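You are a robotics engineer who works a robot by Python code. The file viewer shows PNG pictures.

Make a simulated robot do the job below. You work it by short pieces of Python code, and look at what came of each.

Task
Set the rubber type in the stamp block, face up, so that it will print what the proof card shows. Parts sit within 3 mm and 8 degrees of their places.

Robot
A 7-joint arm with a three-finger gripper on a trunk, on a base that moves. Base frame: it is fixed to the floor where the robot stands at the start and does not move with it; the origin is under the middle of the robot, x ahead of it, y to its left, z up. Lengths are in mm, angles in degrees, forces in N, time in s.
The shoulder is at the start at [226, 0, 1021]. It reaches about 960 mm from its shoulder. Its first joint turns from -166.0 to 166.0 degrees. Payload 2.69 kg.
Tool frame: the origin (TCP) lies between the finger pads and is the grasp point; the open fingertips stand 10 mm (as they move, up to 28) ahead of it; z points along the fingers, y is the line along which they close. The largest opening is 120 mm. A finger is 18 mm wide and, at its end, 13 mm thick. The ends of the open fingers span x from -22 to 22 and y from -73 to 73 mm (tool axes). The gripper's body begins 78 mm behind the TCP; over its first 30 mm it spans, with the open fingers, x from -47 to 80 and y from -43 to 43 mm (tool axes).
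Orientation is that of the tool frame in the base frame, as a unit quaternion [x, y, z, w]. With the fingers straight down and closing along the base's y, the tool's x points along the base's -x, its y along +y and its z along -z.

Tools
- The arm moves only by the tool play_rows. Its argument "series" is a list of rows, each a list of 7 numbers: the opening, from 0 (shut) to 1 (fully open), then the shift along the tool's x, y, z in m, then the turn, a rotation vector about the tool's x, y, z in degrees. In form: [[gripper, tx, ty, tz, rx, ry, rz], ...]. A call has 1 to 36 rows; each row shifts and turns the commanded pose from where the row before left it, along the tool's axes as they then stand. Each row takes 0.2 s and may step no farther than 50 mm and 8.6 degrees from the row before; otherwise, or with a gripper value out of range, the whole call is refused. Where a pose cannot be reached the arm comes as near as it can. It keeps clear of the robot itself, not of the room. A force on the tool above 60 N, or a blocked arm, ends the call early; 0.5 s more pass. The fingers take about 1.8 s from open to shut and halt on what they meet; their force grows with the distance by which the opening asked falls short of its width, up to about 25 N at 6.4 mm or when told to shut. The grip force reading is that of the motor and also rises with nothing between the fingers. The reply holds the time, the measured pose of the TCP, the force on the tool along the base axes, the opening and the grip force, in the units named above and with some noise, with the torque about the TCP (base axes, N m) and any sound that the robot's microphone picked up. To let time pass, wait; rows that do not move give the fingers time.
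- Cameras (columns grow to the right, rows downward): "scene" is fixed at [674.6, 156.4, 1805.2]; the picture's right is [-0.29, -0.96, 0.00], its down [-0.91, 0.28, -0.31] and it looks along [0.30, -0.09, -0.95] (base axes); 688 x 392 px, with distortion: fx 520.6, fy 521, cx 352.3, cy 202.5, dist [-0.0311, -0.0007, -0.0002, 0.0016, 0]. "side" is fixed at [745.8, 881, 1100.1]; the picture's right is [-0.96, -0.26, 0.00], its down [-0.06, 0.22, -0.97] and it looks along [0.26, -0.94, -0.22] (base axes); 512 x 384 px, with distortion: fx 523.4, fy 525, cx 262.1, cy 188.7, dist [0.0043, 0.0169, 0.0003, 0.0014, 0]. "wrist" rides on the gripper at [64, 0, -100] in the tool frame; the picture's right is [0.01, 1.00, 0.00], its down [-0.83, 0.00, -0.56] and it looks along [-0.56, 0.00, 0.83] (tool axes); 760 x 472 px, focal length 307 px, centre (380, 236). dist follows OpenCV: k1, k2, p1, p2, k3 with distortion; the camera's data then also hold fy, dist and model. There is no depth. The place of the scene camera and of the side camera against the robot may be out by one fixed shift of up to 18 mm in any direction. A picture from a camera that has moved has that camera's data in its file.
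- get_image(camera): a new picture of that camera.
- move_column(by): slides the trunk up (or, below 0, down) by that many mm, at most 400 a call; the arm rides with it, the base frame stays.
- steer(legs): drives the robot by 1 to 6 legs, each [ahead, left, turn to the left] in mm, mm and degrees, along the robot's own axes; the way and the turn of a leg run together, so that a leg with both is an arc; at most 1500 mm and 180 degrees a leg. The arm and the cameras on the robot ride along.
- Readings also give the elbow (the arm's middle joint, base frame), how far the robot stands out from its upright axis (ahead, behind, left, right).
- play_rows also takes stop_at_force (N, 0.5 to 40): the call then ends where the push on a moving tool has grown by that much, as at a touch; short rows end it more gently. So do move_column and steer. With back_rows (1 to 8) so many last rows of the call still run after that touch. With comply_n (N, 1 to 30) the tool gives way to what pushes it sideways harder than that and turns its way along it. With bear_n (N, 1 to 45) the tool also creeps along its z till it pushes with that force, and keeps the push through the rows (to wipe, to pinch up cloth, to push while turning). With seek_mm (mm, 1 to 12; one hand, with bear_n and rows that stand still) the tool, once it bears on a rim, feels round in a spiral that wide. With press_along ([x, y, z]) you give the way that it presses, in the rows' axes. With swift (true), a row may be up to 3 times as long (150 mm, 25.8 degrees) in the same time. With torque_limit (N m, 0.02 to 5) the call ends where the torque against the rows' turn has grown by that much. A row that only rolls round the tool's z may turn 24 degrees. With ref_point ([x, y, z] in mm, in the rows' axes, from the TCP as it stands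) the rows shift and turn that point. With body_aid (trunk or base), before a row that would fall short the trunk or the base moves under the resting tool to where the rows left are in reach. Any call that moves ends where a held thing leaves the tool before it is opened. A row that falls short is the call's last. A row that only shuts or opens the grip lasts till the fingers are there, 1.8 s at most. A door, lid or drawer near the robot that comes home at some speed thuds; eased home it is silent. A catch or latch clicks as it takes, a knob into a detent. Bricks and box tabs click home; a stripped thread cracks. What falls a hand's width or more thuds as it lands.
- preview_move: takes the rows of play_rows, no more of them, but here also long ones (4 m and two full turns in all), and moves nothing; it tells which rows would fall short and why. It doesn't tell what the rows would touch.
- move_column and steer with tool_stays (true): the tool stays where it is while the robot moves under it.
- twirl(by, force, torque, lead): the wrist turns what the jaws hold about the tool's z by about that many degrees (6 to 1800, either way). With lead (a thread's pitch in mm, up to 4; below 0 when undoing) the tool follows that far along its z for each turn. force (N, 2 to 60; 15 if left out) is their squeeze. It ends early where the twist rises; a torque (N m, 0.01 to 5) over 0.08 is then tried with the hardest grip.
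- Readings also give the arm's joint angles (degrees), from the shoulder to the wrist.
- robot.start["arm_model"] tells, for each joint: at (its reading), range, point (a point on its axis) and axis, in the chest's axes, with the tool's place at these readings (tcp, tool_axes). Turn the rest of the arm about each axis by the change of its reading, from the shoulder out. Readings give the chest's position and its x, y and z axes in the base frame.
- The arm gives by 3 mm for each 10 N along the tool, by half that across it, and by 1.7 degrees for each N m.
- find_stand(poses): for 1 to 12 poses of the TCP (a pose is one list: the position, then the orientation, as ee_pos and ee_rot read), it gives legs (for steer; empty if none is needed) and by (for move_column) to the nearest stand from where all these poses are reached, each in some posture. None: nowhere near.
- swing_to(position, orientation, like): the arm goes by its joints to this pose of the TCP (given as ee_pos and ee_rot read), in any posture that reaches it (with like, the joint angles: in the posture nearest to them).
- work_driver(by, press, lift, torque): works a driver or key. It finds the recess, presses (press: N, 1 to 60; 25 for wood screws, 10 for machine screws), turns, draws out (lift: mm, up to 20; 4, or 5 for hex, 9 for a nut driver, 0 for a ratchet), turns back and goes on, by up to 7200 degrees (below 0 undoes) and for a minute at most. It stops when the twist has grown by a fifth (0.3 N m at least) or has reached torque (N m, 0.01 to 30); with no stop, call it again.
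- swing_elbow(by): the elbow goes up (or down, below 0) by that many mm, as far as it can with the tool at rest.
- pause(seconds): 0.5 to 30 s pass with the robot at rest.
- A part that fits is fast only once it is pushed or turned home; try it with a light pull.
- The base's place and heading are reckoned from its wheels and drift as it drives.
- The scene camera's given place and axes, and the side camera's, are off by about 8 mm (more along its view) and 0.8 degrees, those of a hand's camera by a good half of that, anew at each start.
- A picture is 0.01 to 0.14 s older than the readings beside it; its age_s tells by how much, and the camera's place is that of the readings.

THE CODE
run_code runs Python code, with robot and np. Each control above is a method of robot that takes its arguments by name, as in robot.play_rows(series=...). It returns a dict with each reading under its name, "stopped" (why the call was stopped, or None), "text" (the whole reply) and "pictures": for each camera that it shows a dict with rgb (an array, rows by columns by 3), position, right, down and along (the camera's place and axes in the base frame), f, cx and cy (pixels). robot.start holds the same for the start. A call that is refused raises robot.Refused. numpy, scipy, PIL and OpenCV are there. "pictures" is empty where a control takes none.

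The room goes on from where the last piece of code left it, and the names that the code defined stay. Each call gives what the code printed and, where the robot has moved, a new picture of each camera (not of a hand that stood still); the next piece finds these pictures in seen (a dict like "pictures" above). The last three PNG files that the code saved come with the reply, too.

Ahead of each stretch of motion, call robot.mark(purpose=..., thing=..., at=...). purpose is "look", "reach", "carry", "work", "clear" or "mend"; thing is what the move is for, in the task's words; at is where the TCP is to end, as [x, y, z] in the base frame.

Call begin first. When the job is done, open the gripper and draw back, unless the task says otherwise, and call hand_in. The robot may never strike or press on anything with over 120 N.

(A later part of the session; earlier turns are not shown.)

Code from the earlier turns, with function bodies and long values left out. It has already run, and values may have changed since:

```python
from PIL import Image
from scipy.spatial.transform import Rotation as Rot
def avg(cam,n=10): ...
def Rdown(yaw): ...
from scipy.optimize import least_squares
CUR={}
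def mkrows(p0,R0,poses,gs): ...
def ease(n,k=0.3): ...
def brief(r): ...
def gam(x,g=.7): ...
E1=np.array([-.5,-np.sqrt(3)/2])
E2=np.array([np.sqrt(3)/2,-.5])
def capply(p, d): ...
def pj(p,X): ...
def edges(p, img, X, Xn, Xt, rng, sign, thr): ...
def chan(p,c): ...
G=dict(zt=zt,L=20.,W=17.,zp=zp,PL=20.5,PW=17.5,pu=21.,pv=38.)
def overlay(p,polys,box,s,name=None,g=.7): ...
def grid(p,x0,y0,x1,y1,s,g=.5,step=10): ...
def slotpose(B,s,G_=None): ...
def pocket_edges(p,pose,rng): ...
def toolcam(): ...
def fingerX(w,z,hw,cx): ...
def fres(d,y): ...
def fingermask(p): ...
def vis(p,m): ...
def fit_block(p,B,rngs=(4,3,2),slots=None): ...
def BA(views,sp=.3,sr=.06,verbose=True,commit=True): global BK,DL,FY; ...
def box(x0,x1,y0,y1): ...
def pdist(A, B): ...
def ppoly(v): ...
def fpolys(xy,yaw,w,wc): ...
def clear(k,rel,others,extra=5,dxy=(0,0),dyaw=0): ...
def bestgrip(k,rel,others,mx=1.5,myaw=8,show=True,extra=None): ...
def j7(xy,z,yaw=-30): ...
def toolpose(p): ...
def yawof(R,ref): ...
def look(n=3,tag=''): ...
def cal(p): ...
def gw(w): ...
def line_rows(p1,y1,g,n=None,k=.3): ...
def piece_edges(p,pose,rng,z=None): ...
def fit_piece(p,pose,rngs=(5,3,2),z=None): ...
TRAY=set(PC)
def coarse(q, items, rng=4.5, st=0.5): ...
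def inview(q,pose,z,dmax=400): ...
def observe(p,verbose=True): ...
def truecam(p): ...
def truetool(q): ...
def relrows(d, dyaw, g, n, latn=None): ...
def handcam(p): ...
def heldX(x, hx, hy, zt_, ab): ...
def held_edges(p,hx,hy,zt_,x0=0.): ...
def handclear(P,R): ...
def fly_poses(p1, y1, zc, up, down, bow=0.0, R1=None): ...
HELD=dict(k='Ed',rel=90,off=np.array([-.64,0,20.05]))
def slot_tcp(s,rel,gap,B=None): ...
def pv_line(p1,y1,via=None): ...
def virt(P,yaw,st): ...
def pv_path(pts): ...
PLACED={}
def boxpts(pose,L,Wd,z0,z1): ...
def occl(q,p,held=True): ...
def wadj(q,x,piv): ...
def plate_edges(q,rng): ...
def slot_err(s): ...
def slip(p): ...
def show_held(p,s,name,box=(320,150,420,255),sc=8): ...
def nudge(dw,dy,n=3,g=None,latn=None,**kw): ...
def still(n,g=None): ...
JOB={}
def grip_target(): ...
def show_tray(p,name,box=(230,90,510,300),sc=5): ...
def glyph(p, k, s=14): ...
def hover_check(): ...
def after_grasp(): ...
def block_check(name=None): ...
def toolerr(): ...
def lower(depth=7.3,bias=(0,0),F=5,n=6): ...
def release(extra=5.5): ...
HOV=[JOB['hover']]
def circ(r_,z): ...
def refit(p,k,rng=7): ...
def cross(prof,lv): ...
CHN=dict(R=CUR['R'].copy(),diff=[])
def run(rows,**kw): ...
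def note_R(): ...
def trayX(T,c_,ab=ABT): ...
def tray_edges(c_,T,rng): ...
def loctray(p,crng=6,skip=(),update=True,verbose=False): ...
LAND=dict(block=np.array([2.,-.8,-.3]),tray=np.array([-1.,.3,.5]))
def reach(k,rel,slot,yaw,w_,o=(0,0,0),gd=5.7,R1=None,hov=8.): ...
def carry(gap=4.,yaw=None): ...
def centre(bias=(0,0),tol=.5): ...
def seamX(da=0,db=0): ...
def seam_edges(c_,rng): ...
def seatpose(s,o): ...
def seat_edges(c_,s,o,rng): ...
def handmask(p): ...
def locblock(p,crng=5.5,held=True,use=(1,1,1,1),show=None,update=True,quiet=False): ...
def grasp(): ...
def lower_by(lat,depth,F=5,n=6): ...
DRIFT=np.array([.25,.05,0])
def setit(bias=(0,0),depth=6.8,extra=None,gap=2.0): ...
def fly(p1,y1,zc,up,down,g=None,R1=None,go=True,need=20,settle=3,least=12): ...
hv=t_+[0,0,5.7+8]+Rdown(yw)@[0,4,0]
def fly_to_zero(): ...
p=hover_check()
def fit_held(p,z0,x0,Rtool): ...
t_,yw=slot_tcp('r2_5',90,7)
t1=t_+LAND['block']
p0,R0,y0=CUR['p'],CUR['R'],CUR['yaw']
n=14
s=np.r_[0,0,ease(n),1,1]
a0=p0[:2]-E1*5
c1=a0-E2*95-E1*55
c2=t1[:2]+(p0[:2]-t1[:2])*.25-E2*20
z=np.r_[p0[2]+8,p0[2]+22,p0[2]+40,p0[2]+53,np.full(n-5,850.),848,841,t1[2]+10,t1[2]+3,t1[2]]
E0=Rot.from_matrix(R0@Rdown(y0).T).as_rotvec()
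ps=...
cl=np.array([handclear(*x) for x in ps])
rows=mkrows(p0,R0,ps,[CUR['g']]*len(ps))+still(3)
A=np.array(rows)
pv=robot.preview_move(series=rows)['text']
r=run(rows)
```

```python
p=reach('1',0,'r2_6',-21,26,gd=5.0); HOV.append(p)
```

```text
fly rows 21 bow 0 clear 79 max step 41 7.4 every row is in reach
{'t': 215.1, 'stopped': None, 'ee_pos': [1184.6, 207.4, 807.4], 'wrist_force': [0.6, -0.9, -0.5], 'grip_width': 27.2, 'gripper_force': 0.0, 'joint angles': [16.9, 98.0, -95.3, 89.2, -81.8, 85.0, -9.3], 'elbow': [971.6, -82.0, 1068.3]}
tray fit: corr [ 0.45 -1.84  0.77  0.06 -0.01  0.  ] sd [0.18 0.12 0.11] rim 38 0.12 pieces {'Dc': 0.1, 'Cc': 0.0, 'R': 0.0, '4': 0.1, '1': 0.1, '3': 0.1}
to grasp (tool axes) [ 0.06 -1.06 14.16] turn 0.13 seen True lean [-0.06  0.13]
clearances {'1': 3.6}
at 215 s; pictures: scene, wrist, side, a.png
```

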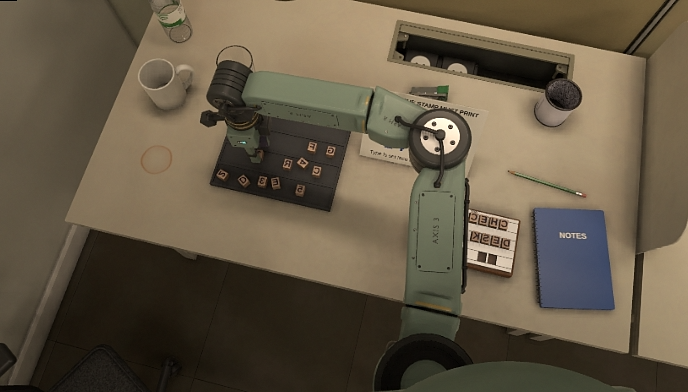

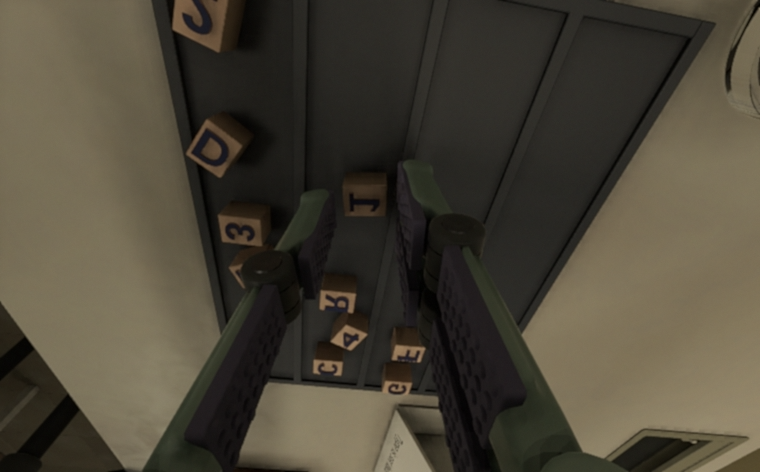

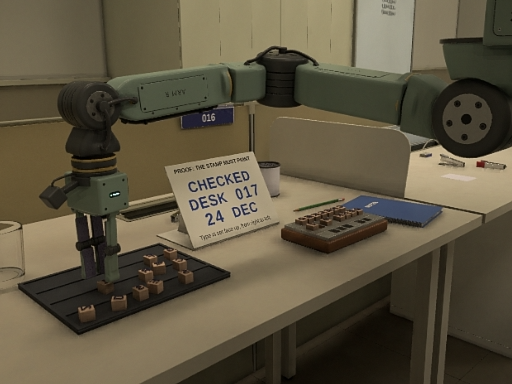

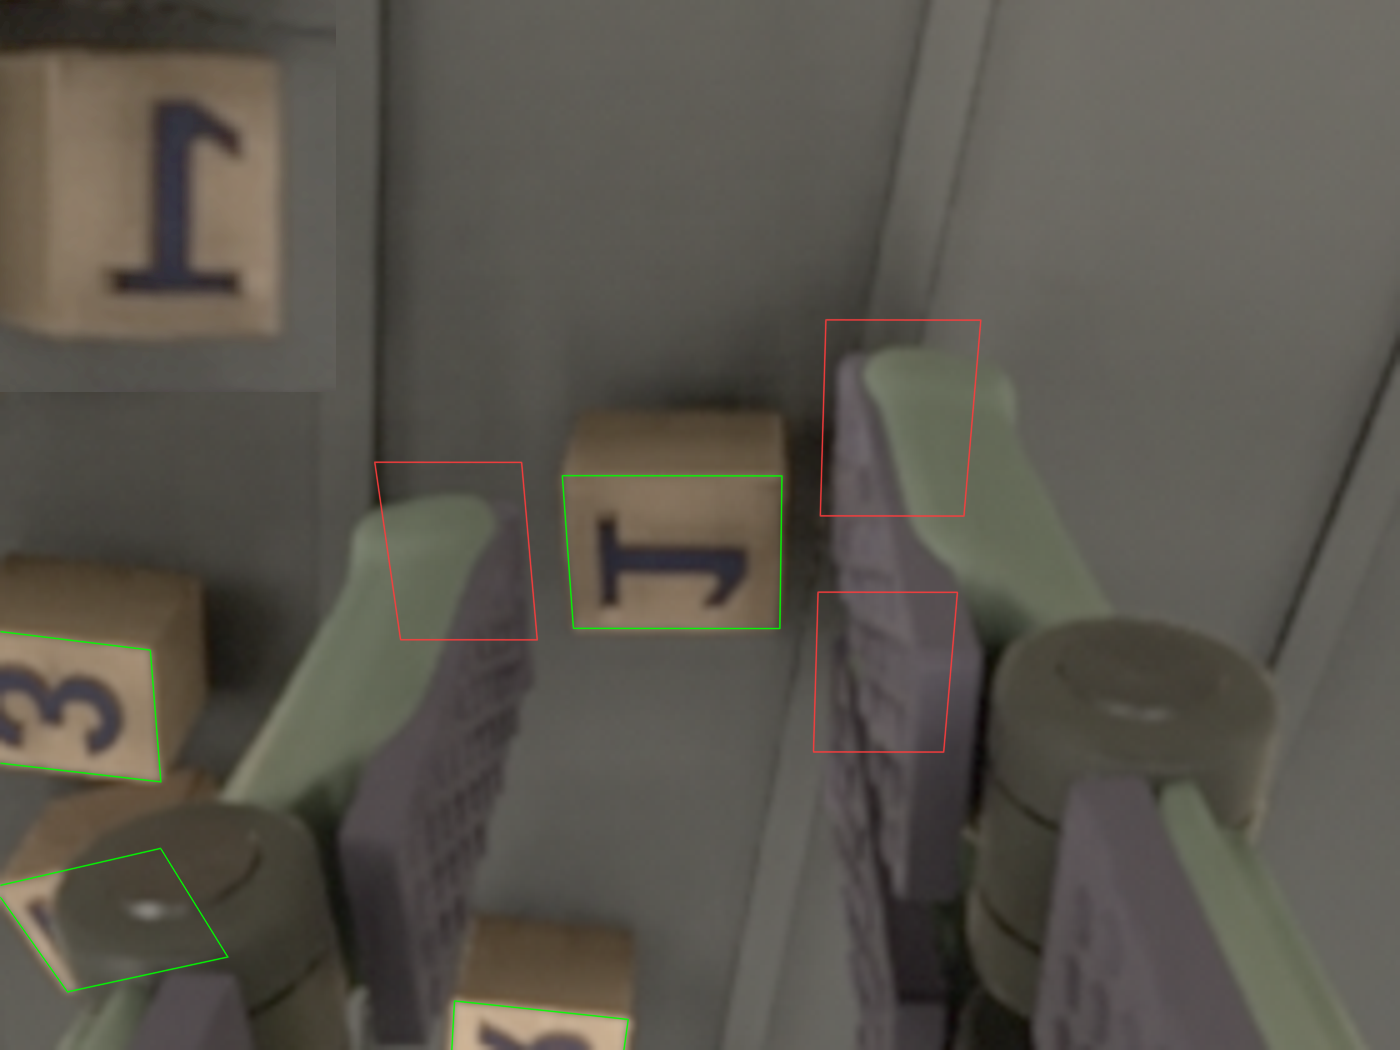

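```python
grasp(); carry(gap=10,yaw=-30); setit((0,.2),extra=3.8)
for k,rel,rem in(('4',90,set()),('Cc',0,{'4'}),('Dc',90,set()),('Dc',0,set()),('Dc',90,{'2'}),('Ec',180,set()),('2',0,set())): bestgrip(k,rel,TRAY-rem,mx=2.5 if rel%180 else 1.,myaw=7,extra=6.3)
```

```text
{'t': 217.4, 'stopped': None, 'ee_pos': [1182.3, 209.3, 792.5], 'wrist_force': [0.0, -0.4, -0.9], 'grip_width': 20.1, 'gripper_force': 7.3, 'joint angles': [16.9, 97.0, -96.4, 89.7, -82.9, 83.9, -8.9], 'elbow': [974.2, -82.4, 1063.7]}
tray fit: corr [-0.25 -1.12  0.46  0.23 -0.12 -0.06] sd [0.19 0.1  0.1 ] rim 38 0.15 pieces {'Dc': 0.0, 'Cc': 0.0, '4': 0.0, '3': 0.0}
held x,turn [ 0.04 -0.09] expected x 0.66 z 21.57 tilt -0.01 edge resid [(-0.35, 8), (-0.21, 9), (0.02, 9)]
piece was at [ 0.66  0.71 21.57]
descent error (base) [-0.63 -0.32 -0.93]
fly rows 21 bow 0 clear 82 max step 39 0.8 every row is in reach
{'t': 221.7, 'stopped': None, 'ee_pos': [903.1, -119.2, 828.2], 'wrist_force': [-0.1, -0.5, 0.1], 'grip_width': 20.1, 'gripper_force': 7.2, 'joint angles': [92.2, 96.9, -84.8, 138.9, -81.3, 88.4, -25.1], 'elbow': [589.0, -294.6, 1069.4]}
block fit: corr [-1.17 -1.34 -0.07] sd [0.11 0.09 0.12] pockets/plate/seams/set [(41, 0.17), (50, 0.26), (32, 0.28), (61, 0.22)]
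to pocket (tool x,y,down) [-0.23  1.01 10.02] turn -0.24 lean [-0.17  0.23]
glyph shift px [0.2  0.04] match 0.98
block fit: corr [-1.18 -0.76  0.2 ] sd [0.1  0.08 0.11] pockets/plate/seams/set [(39, 0.25), (50, 0.32), (32, 0.3), (55, 0.29)]
to pocket (tool x,y,down) [-0.75 -0.73  2.19] turn -0.22 lean [-0.18  0.27]
glyph shift px [0.2 0.1] match 0.97
asked [-0.23  1.21  8.02] then [-0.47 -0.33]
{'t': 224.4, 'stopped': None, 'ee_pos': [904.4, -120.8, 809.5], 'wrist_force': [0.3, 0.5, 0.3], 'grip_width': 20.1, 'gripper_force': 6.6, 'joint angles': [92.1, 95.9, -87.8, 139.0, -84.3, 87.2, -25.1], 'elbow': [587.1, -299.2, 1060.5]}
block fit: corr [-1.9  -0.66 -0.86] sd [0.08 0.06 0.1 ] pockets/plate/seams/set [(33, 0.23), (47, 0.36), (33, 0.3), (74, 0.12)]
to pocket (tool x,y,down) [ 0.47 -0.07 -7.71] turn -0.22 lean [-0.19  0.3 ]
glyph shift px [0.19 0.05] match 0.96
released 25.1 [0.8, 0.5, -0.7] None
block fit: corr [-2.72 -2.57 -0.08] sd [0.08 0.06 0.1 ] pockets/plate/seams/set [(41, 0.22), (50, 0.34), (38, 0.31), (76, 0.12)]
to pocket (tool x,y,down) [ 0.54 -0.3  -7.88] turn 0.14 lean [0.11 0.18]
glyph shift px [ 0.14 -0.21] match 0.95
4 90 [0.8  0.01 0.92 4.  ] {'Cc': 3.0, 'own': 3.0}
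Cc 0 [0. 0. 0. 4.] {'own': 3.1}
Dc 90 [2.5  0.08 3.25 4.  ] {'3': 2.6, 'own': 2.7}
Dc 0 [-1.   -2.49  0.    4.  ] {'3': 0.6, 'own': 0.7}
Dc 90 [2.5  0.07 3.22 4.  ] {'3': 2.6, 'own': 2.7}
Ec 180 [0. 0. 0. 4.] {'own': 3.1}
2 0 [0. 0. 0. 4.] {'own': 3.1}
at 225 s; pictures: scene, wrist, side, a.png, b.png, c.png
```

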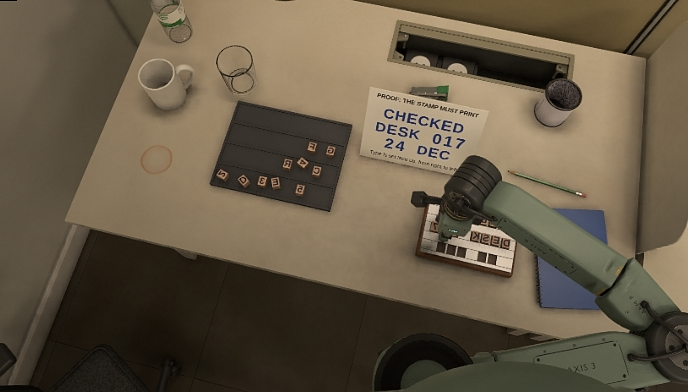

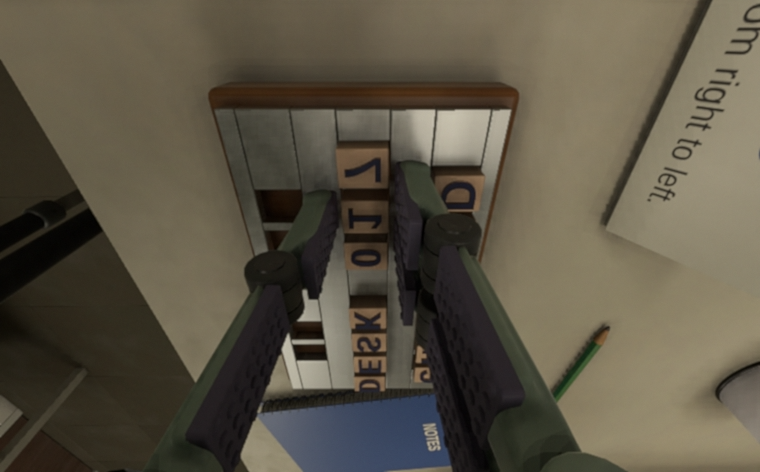

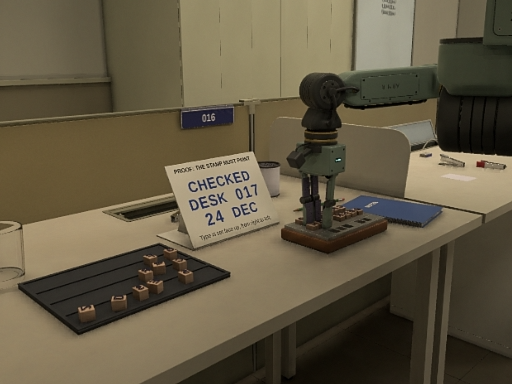

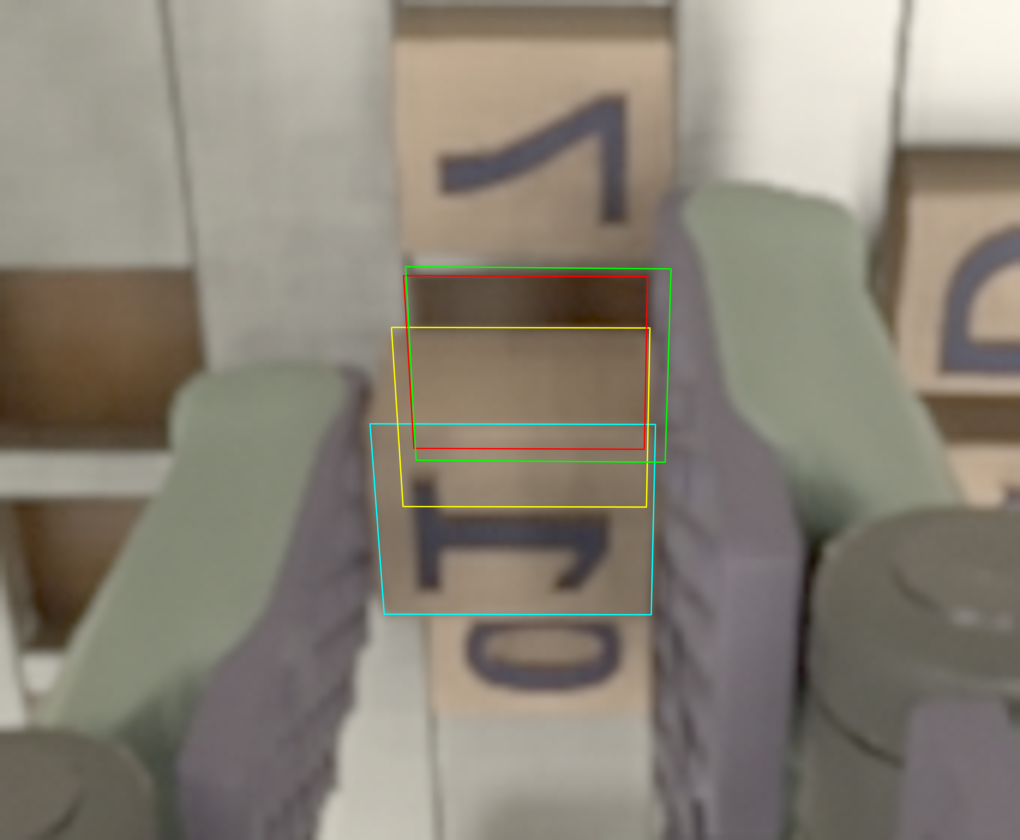

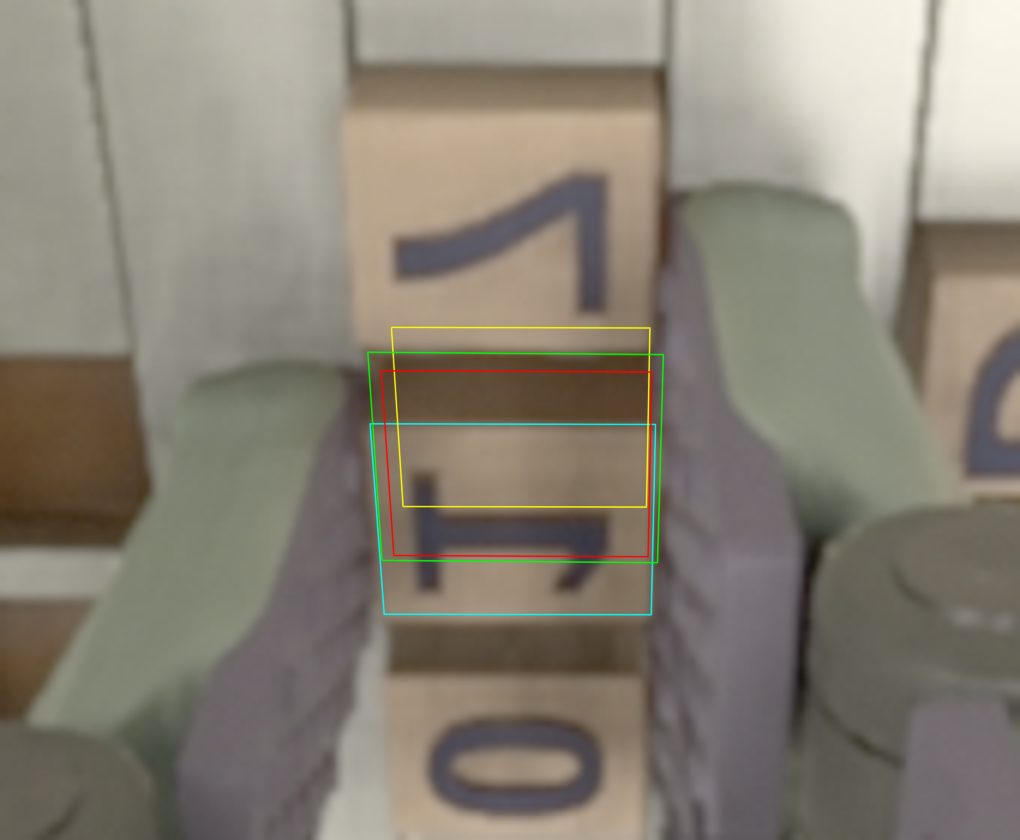

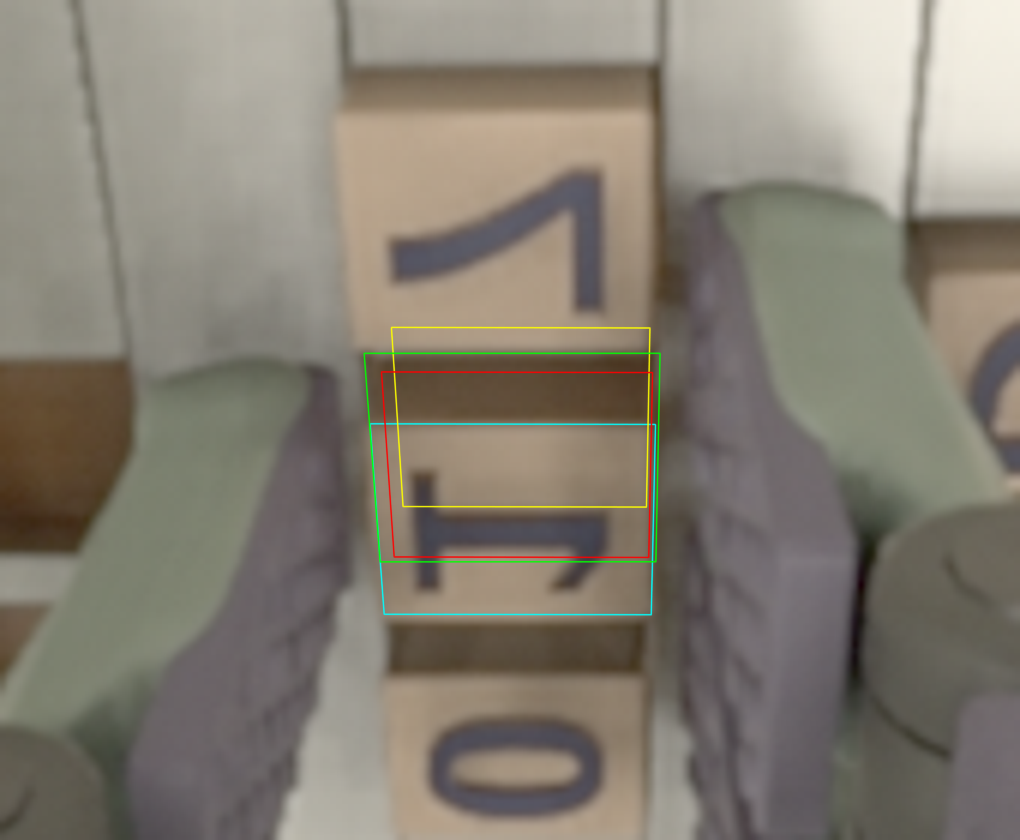

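```python
_fly2=fly
def fly(*a_,**k_):
    n0=CUR['r']['t']; rows,cl=_fly2(*a_,**{**k_,'go':False})
    if k_.get('go',True) is False: return rows,cl
    nst=sum(1 for w_ in rows[-3:] if not any(w_[1:]))
    assert cl.min()>=k_.get('least',12) and robot.preview_move(series=rows)['text'].startswith('every row'),'path'
    CUR['yaw_cmd']=a_[1]; r=run(rows); assert not r['stopped'], r['stopped']
    if nst<2: r=run(still(3-nst))
    print(brief(r)); return r
p=reach('4',90,'r3_1',-56,22,o=(.8,0,.9)); HOV.append(p)
```

```text
fly rows 18 bow 0 clear 71 max step 39 2.9 every row is in reach
{'t': 228.7, 'stopped': None, 'ee_pos': [1138.7, 120.6, 807.0], 'wrist_force': [-0.1, 0.1, -0.2], 'grip_width': 22.7, 'gripper_force': 0.0, 'joint angles': [32.4, 100.2, -95.0, 103.8, -81.2, 82.9, 23.6], 'elbow': [922.8, -162.8, 1082.8]}
tray fit: corr [-1.06 -2.24 -0.8  -0.05 -0.08  0.05] sd [0.13 0.13 0.1 ] rim 34 0.11 pieces {'Cc': 0.1, 'Ec': 0.1, 'R': 0.1, '4': 0.0, '3': 0.0, 'F': 0.0}
to grasp (tool axes) [-1.46 -1.58 14.47] turn -0.02 seen True lean [ 0.02 -0.01]
clearances {'Cc': 3.4, 'R': 4.2, '4': 3.2, 'F': 5.0}
at 229 s; pictures: scene, wrist, side, a.png
```

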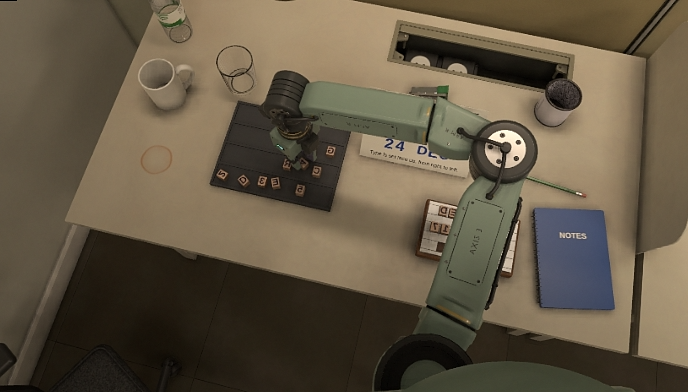

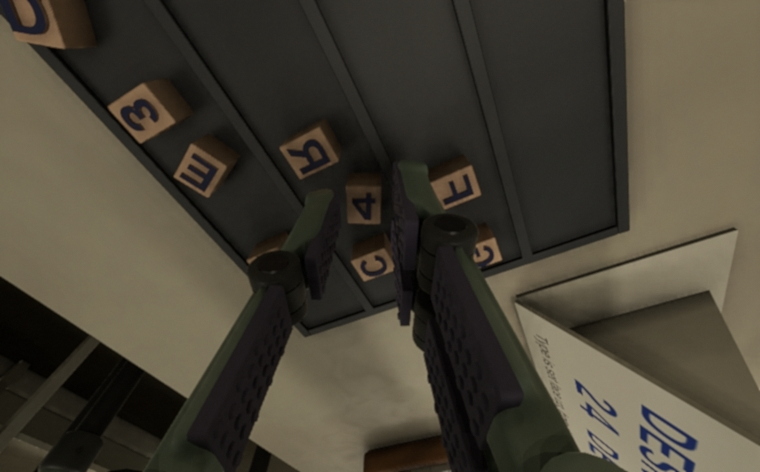

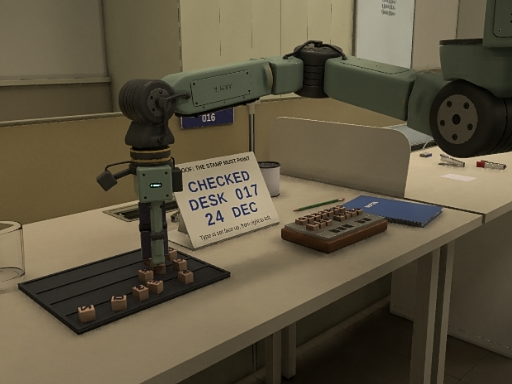

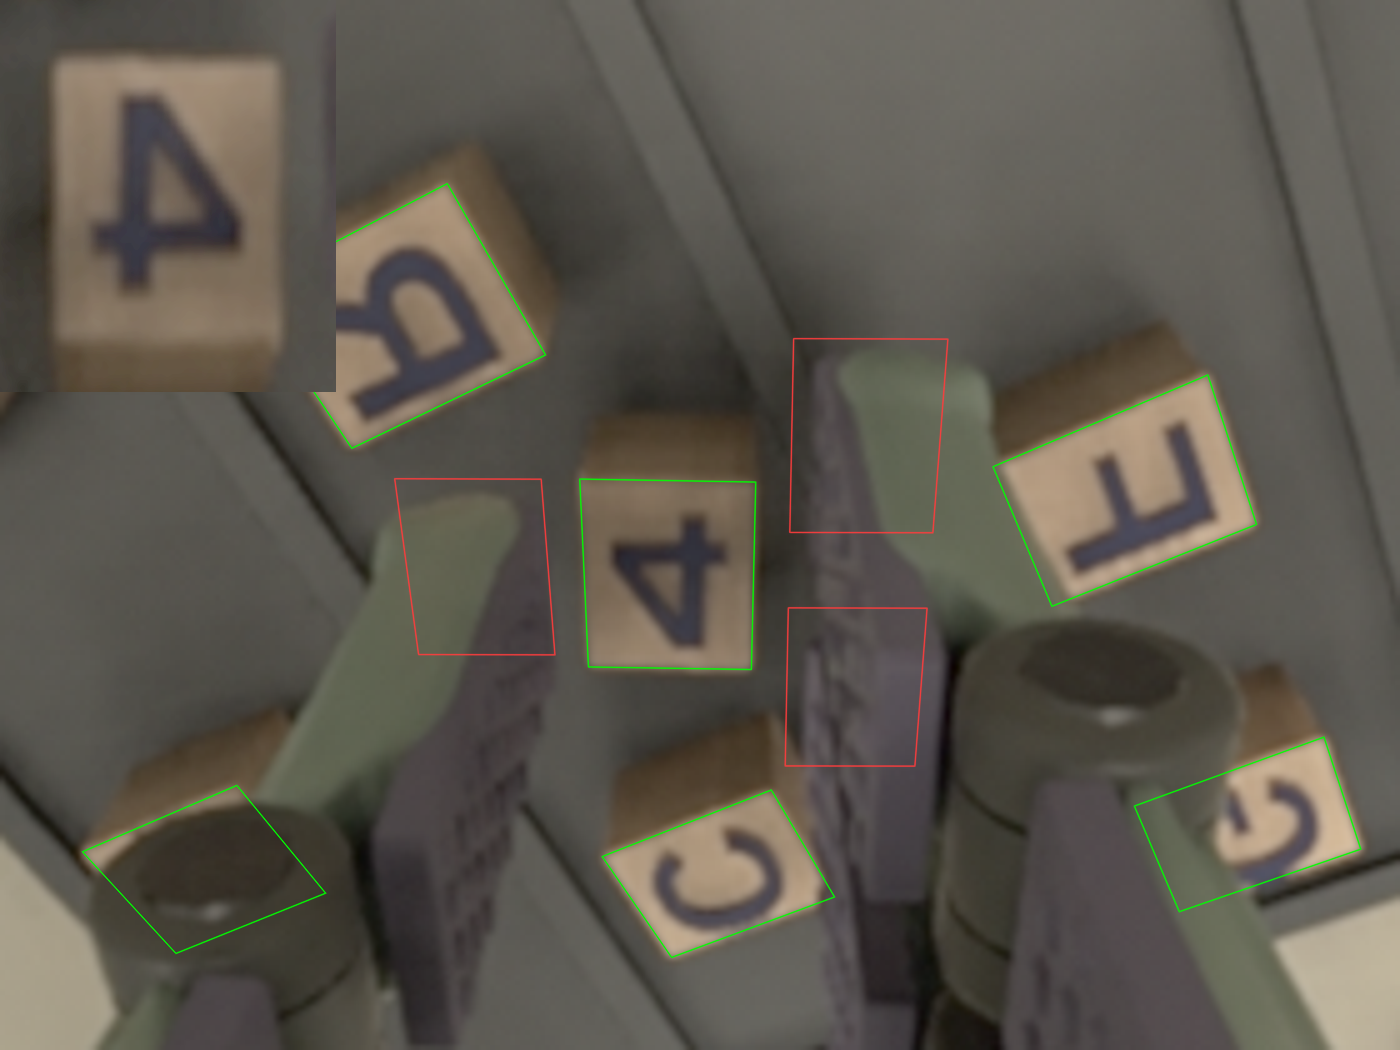

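```python
grasp(); carry(gap=7,yaw=60); setit((.15,0))
p=reach('Cc',90,'r3_5',61,22); HOV.append(p)
```

```text
{'t': 230.7, 'stopped': None, 'ee_pos': [1136.4, 120.2, 792.5], 'wrist_force': [0.8, -0.1, 0.9], 'grip_width': 16.1, 'gripper_force': 4.9, 'joint angles': [32.4, 99.3, -96.3, 104.4, -82.5, 81.8, 24.1], 'elbow': [924.5, -167.9, 1076.2]}
tray fit: corr [-0.73 -1.81 -0.72 -0.01 -0.04 -0.05] sd [0.12 0.13 0.09] rim 34 0.10 pieces {'Ec': 0.0, 'R': 0.0, '3': 0.0, 'F': 0.0}
held x,turn [-0.14  0.1 ] expected x -0.05 z 21.82 tilt -0.02 edge resid [(0.02, 9), (-0.0, 9), (-0.17, 9)]
piece was at [-0.05 -0.3  21.82]
descent error (base) [-0.21 -0.61  0.02]
fly rows 25 bow 0 clear 74 max step 30 8.1 every row is in reach
{'t': 235.8, 'stopped': None, 'ee_pos': [829.3, -171.6, 824.6], 'wrist_force': [0.1, 0.0, -0.1], 'grip_width': 16.1, 'gripper_force': 5.4, 'joint angles': [109.9, 89.0, -81.8, 142.3, -84.0, 95.6, -129.0], 'elbow': [482.8, -264.7, 1020.8]}
block fit: corr [-0.21  0.5  -1.14] sd [0.1  0.13 0.1 ] pockets/plate/seams/set [(88, 0.2), (34, 0.19), (22, 0.37), (50, 0.15)]
to pocket (tool x,y,down) [ 1.09 -2.03  6.58] turn 0.17 lean [-0.04  0.19]
glyph shift px [-0.02  0.26] match 0.96
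block fit: corr [-0.74  0.62  0.1 ] sd [0.1  0.13 0.1 ] pockets/plate/seams/set [(79, 0.21), (33, 0.19), (12, 0.33), (51, 0.11)]
to pocket (tool x,y,down) [-0.47 -0.1   1.78] turn 0.14 lean [-0.15  0.18]
glyph shift px [-0.03  0.14] match 0.96
asked [ 1.24 -2.03  4.58] then [-0.2  -0.06]
{'t': 238.6, 'stopped': "stopped in row 7: the force on the tool changed by as much as was asked; the commanded pose now lies on the row's line, as far along as the tool got", 'ee_pos': [827.6, -174.3, 814.0], 'wrist_force': [-0.2, -0.1, -0.4], 'grip_width': 16.1, 'gripper_force': 6.4, 'joint angles': [110.8, 88.3, -83.7, 142.8, -86.0, 94.9, -129.6], 'elbow': [478.8, -260.8, 1012.8]}
block fit: corr [ 0.24 -0.12 -0.05] sd [0.09 0.12 0.1 ] pockets/plate/seams/set [(73, 0.19), (31, 0.23), (14, 0.3), (54, 0.11)]
to pocket (tool x,y,down) [-0.52  0.21 -4.06] turn 0.16 lean [0.02 0.06]
glyph shift px [0.03 3.86] match 0.95
released 21.6 [0.1, 0.1, 0.2] None
block fit: corr [ 0.28 -0.19 -0.06] sd [0.09 0.12 0.1 ] pockets/plate/seams/set [(63, 0.17), (30, 0.22), (14, 0.28), (73, 0.18)]
to pocket (tool x,y,down) [-0.5   0.23 -4.07] turn 0.13 lean [-0.01  0.14]
glyph shift px [0.61 8.55] match 0.69
fly rows 19 bow 0 clear 69 max step 41 0.1 every row is in reach
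{'t': 243.0, 'stopped': None, 'ee_pos': [1109.2, 95.5, 808.7], 'wrist_force': [0.2, -0.5, 0.2], 'grip_width': 21.6, 'gripper_force': 0.1, 'joint angles': [38.7, 95.6, -90.6, 110.7, -85.0, 87.4, -91.3], 'elbow': [895.2, -195.0, 1059.4]}
tray fit: corr [-1.06 -2.27 -0.45 -0.02  0.12  0.03] sd [0.16 0.12 0.15] rim 32 0.19 pieces {'5': 0.0, 'Cc': 0.1, 'Ec': 0.1, 'R': 0.0, '3': 0.0}
to grasp (tool axes) [ 1.2   0.18 15.79] turn -0.14 seen True lean [0.02 0.05]
clearances {'Cc': 2.8}
at 243 s; pictures: scene, wrist, side, b.png, c.png, a.png
```

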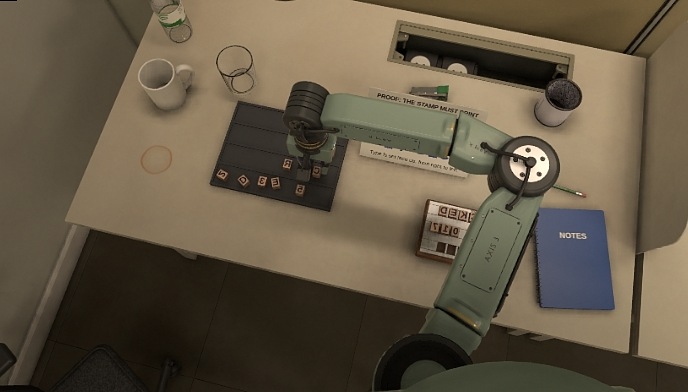

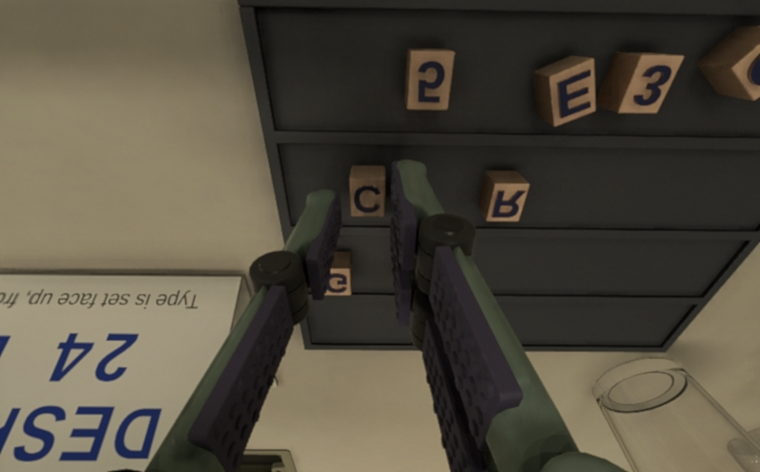

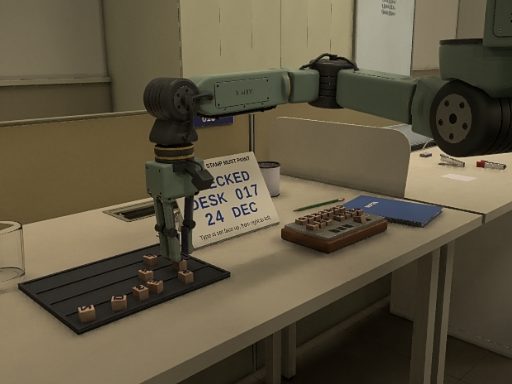

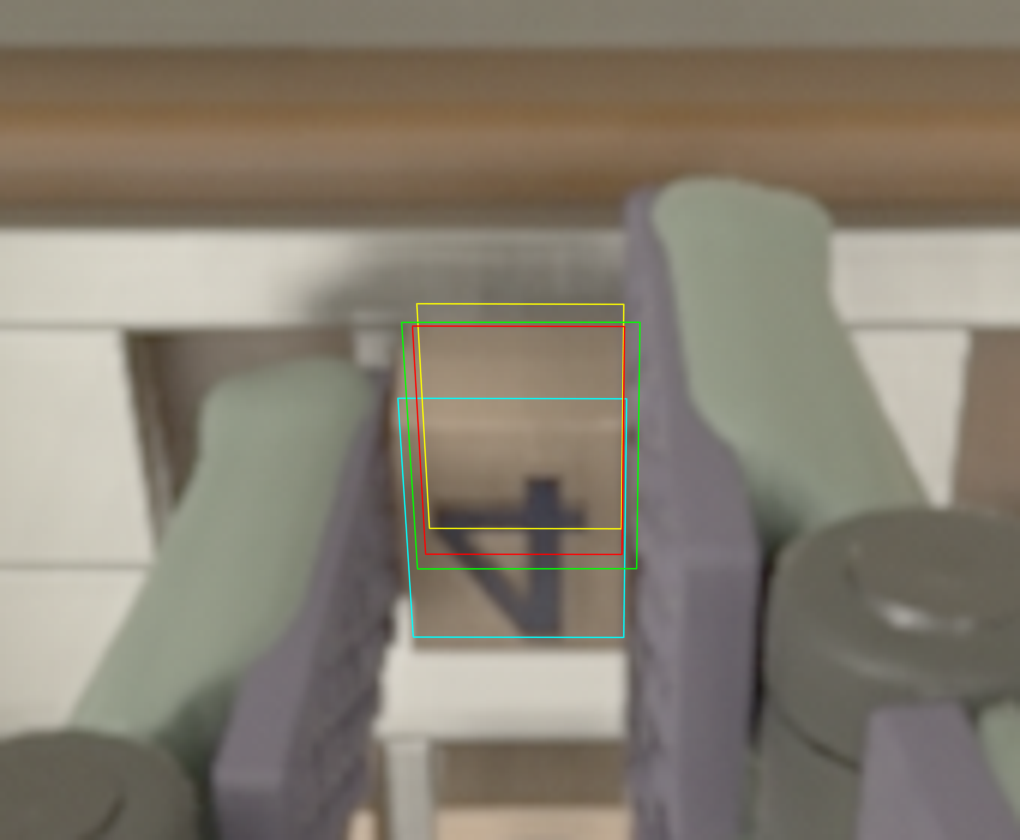

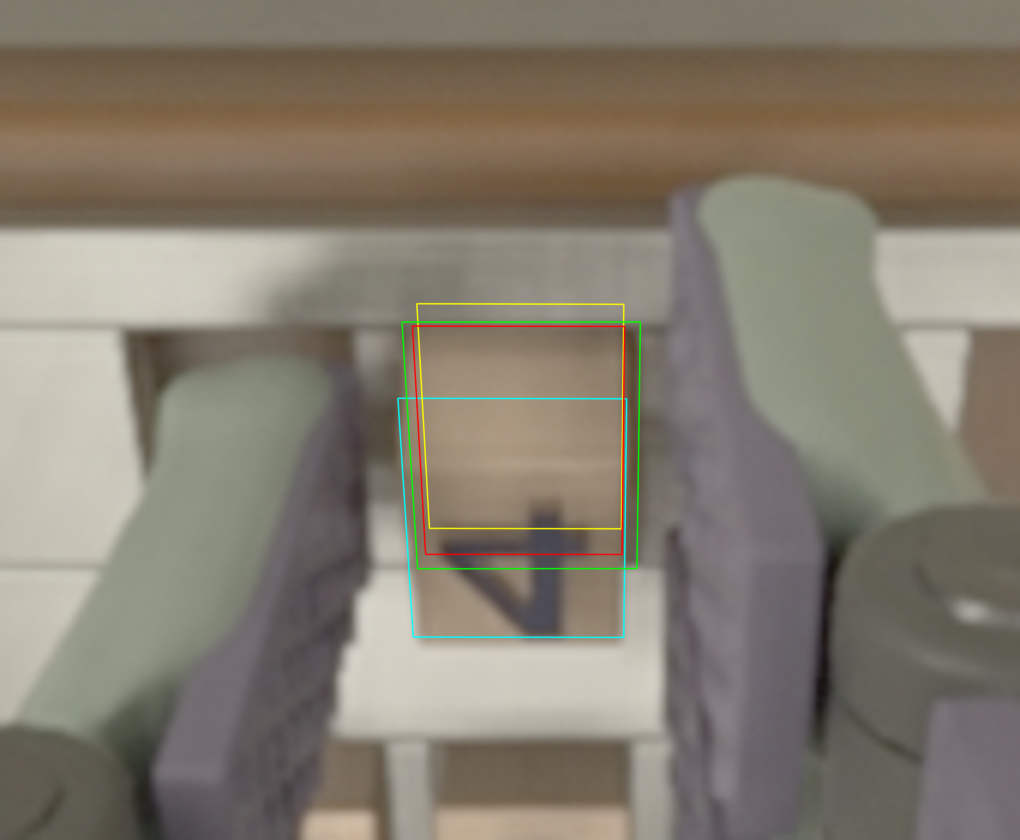

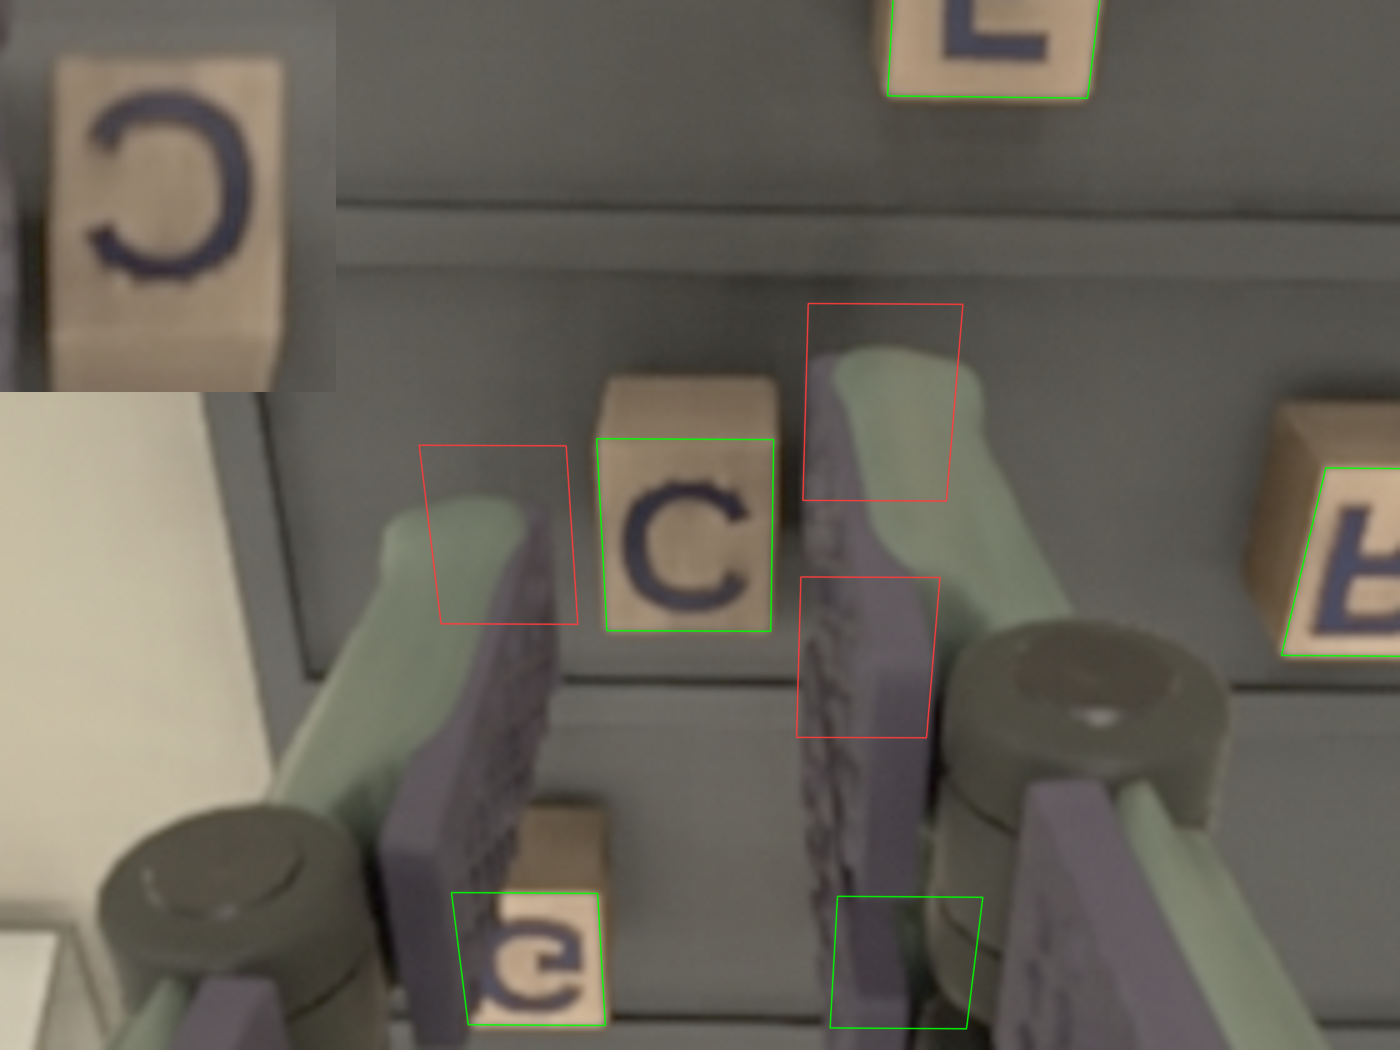

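```python
REL4=[v for v in [JOB.get('rel_view')] if v is not None]
SDn=avg('side',10)
A_=np.array(Image.fromarray(gam(SDn['rgbf'])[195:260,275:395]).resize((1200,650),Image.BICUBIC)); Image.fromarray(A_).save('a.png')
print(PLACED, len(REL4))
```

```text
{'r1_2': 'Ed', 'r1_0': 'Cb', 'r1_6': 'Da', 'r1_1': 'H', 'r1_4': 'Ka', 'r1_3': 'Ca', 'r1_5': 'Ea', 'r2_0': 'Db', 'r2_2': 'S', 'r2_1': 'Eb', 'r2_3': 'Kb', 'r2_7': '7', 'r2_5': '0', 'r2_6': '1', 'r3_1': '4'} 0
at 243 s; pictures: a.png
```

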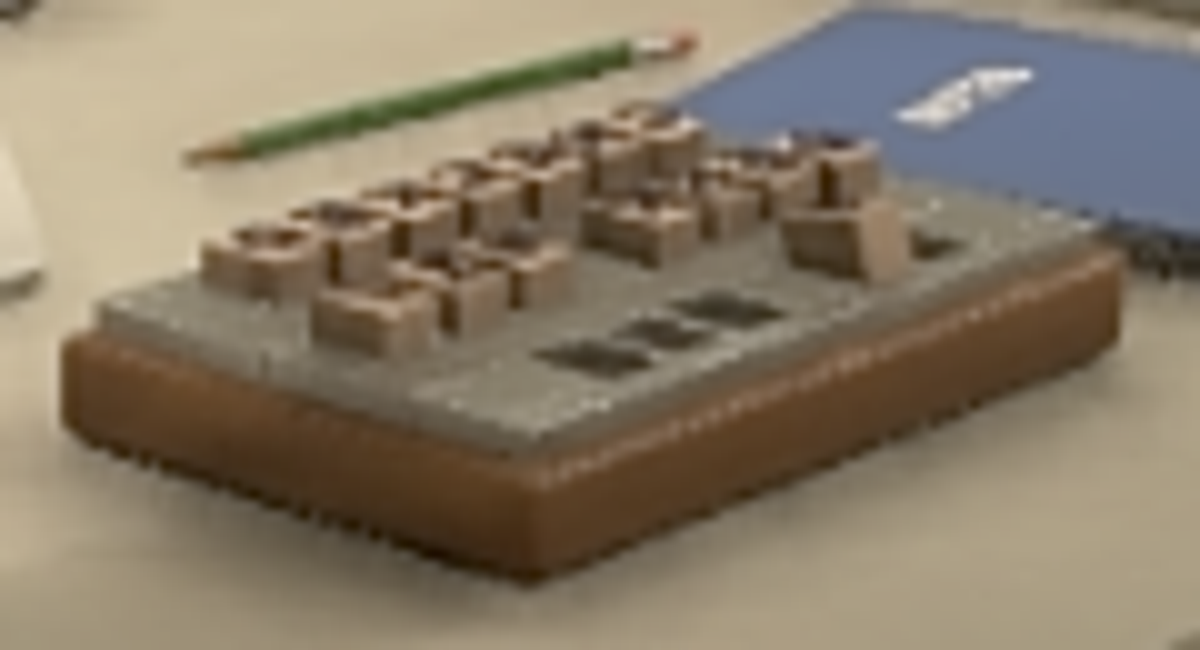

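```python
def grasp(short=4.):
    k=JOB['k']; t_,yw=grip_target(); P,R=CUR['p'],CUR['R']; wc=16 if JOB['rel']%180 else 20; dy=yw-CUR['yaw']
    assert k in JOB['hover']['obs'],'not seen'
    rows=relrows(R.T@(t_-DRIFT-P),dy,CUR['g'],5,2)+still(1); rows+=still(2,gw(wc-short))
    r=run(rows,stop_at_force=6); CUR['yaw_cmd']+=dy; print(brief(r)); assert not r['stopped'],r['stopped']
    after_grasp(); print('descent error (base)',CUR['p']-t_+DRIFT)
def step(mv,n,F=4,hold=1):
    r=run(relrows(CUR['R'].T@Rdown(CUR['yaw'])@np.array(mv,float),0,CUR['g'],n,1)+still(hold),stop_at_force=F); print(brief(r)); block_check('b.png'); return r
def setit(bias=(0,0),depth=6.9,extra=None,gap=2.0):
    assert np.abs(JOB['slip']).max()<.8,'slipped'
    s0=JOB['slip'].copy(); bias=np.array(bias,float)+[-.25,0]; e0=toolerr(); dy=JOB['dy'] if abs(JOB['dy'])>.3 else 0.
    mv=np.r_[e0[:2]+bias,max(0,e0[2]-gap)]
    r=run(relrows(CUR['R'].T@Rdown(CUR['yaw'])@mv,dy,CUR['g'],2 if mv[2]<5 else 3,2)+still(2)); CUR['yaw_cmd']+=dy; assert not r['stopped']
    block_check(); e1=toolerr(); lat=.62*(e1[:2]+bias); print('asked',mv,'then',lat)
    assert np.abs(e1[:2]+bias).max()<1.8 and e1[2]>0 and abs(JOB['dy'])<1.,'far off'
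    r=step(np.r_[lat,e1[2]+2.],4)
    assert not r['stopped'] and np.abs(JOB['slip']-s0).max()<.7 and r['wrist_force'][2]<3,'caught'
    finish(depth,extra,s0)
def finish(depth=6.9,extra=None,s0=0):
    r=step([0,0,toolerr()[2]+depth],3,F=5)
    assert -toolerr()[2]>4 and np.abs(JOB['slip']-s0).max()<1.,'not home'
    release(extra or (5.5 if HELD['rel']%180 else 3.8))
grasp(); carry(gap=7,yaw=60); setit((-.05,0))
```

```text
{'t': 245.3, 'stopped': None, 'ee_pos': [1107.6, 97.1, 792.6], 'wrist_force': [-0.6, -0.4, -0.2], 'grip_width': 15.9, 'gripper_force': 12.0, 'joint angles': [38.7, 94.6, -92.3, 111.1, -86.6, 86.1, -90.4], 'elbow': [896.8, -199.1, 1052.4]}
tray fit: corr [-1.7  -1.53 -0.09  0.01  0.03 -0.04] sd [0.18 0.11 0.13] rim 28 0.17 pieces {'5': 0.1, 'Ec': 0.0, 'R': 0.0, '3': 0.0}
held x,turn [-0.52 -0.77] expected x -0.64 z 21.26 tilt -0.03 edge resid [(-0.04, 9), (-0.04, 9), (0.01, 9)]
piece was at [-0.64  0.18 21.26]
descent error (base) [-0.41  0.17 -0.54]
fly rows 17 bow 0 clear 68 max step 39 0.1 every row is in reach
{'t': 248.8, 'stopped': None, 'ee_pos': [869.9, -100.5, 824.0], 'wrist_force': [-0.6, 0.1, -0.6], 'grip_width': 15.9, 'gripper_force': 12.7, 'joint angles': [96.2, 91.4, -82.6, 145.9, -83.3, 92.7, -111.6], 'elbow': [563.3, -296.3, 1038.0]}
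block fit: corr [ 0.15  0.13 -0.87] sd [0.13 0.09 0.19] pockets/plate/seams/set [(58, 0.24), (37, 0.28), (9, 0.25), (109, 0.16)]
to pocket (tool x,y,down) [0.37 0.17 5.93] turn 0.18 lean [-0.03  0.18]
glyph shift px [ 0.05 -0.07] match 0.97
block fit: corr [ 0.24 -0.09  0.14] sd [0.12 0.09 0.18] pockets/plate/seams/set [(54, 0.24), (36, 0.28), (5, 0.18), (117, 0.17)]
to pocket (tool x,y,down) [ 0.98 -0.91  1.68] turn 0.18 lean [0.06 0.15]
glyph shift px [ 0.07 -0.08] match 0.97
asked [0.07 0.17 3.93] then [ 0.42 -0.56]
{'t': 251.0, 'stopped': None, 'ee_pos': [870.6, -98.9, 815.7], 'wrist_force': [0.5, 0.5, -1.2], 'grip_width': 15.9, 'gripper_force': 11.8, 'joint angles': [96.1, 91.0, -84.1, 146.1, -84.8, 92.2, -111.4], 'elbow': [562.9, -292.9, 1032.0]}
block fit: corr [-0.08  0.2  -0.82] sd [0.12 0.09 0.18] pockets/plate/seams/set [(53, 0.25), (34, 0.21), (8, 0.3), (109, 0.17)]
to pocket (tool x,y,down) [ 0.4  -0.49 -1.69] turn 0.22 lean [0.01 0.2 ]
glyph shift px [ 0.06 -0.09] match 0.97
{'t': 252.0, 'stopped': None, 'ee_pos': [870.4, -101.2, 812.1], 'wrist_force': [0.5, 0.1, 0.2], 'grip_width': 15.9, 'gripper_force': 12.1, 'joint angles': [96.1, 90.7, -85.0, 146.2, -85.6, 91.9, -111.4], 'elbow': [564.5, -293.8, 1027.8]}
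block fit: corr [ 0.73 -1.05  1.21] sd [0.11 0.09 0.18] pockets/plate/seams/set [(48, 0.29), (36, 0.33), (5, 0.24), (112, 0.28)]
to pocket (tool x,y,down) [ 0.44 -0.61 -6.13] turn 0.17 lean [0.08 0.16]
glyph shift px [ 0.09 -0.09] match 0.97
released 21.5 [-0.2, 0.3, -0.6] None
block fit: corr [-0.    0.13 -0.41] sd [0.12 0.1  0.18] pockets/plate/seams/set [(39, 0.27), (33, 0.24), (3, 0.34), (106, 0.18)]
to pocket (tool x,y,down) [-0.58 -0.4  -7.12] turn 0.17 lean [0.05 0.19]
glyph shift px [0.   0.58] match 0.97
at 253 s; pictures: scene, wrist, side, a.png, b.png, c.png
```

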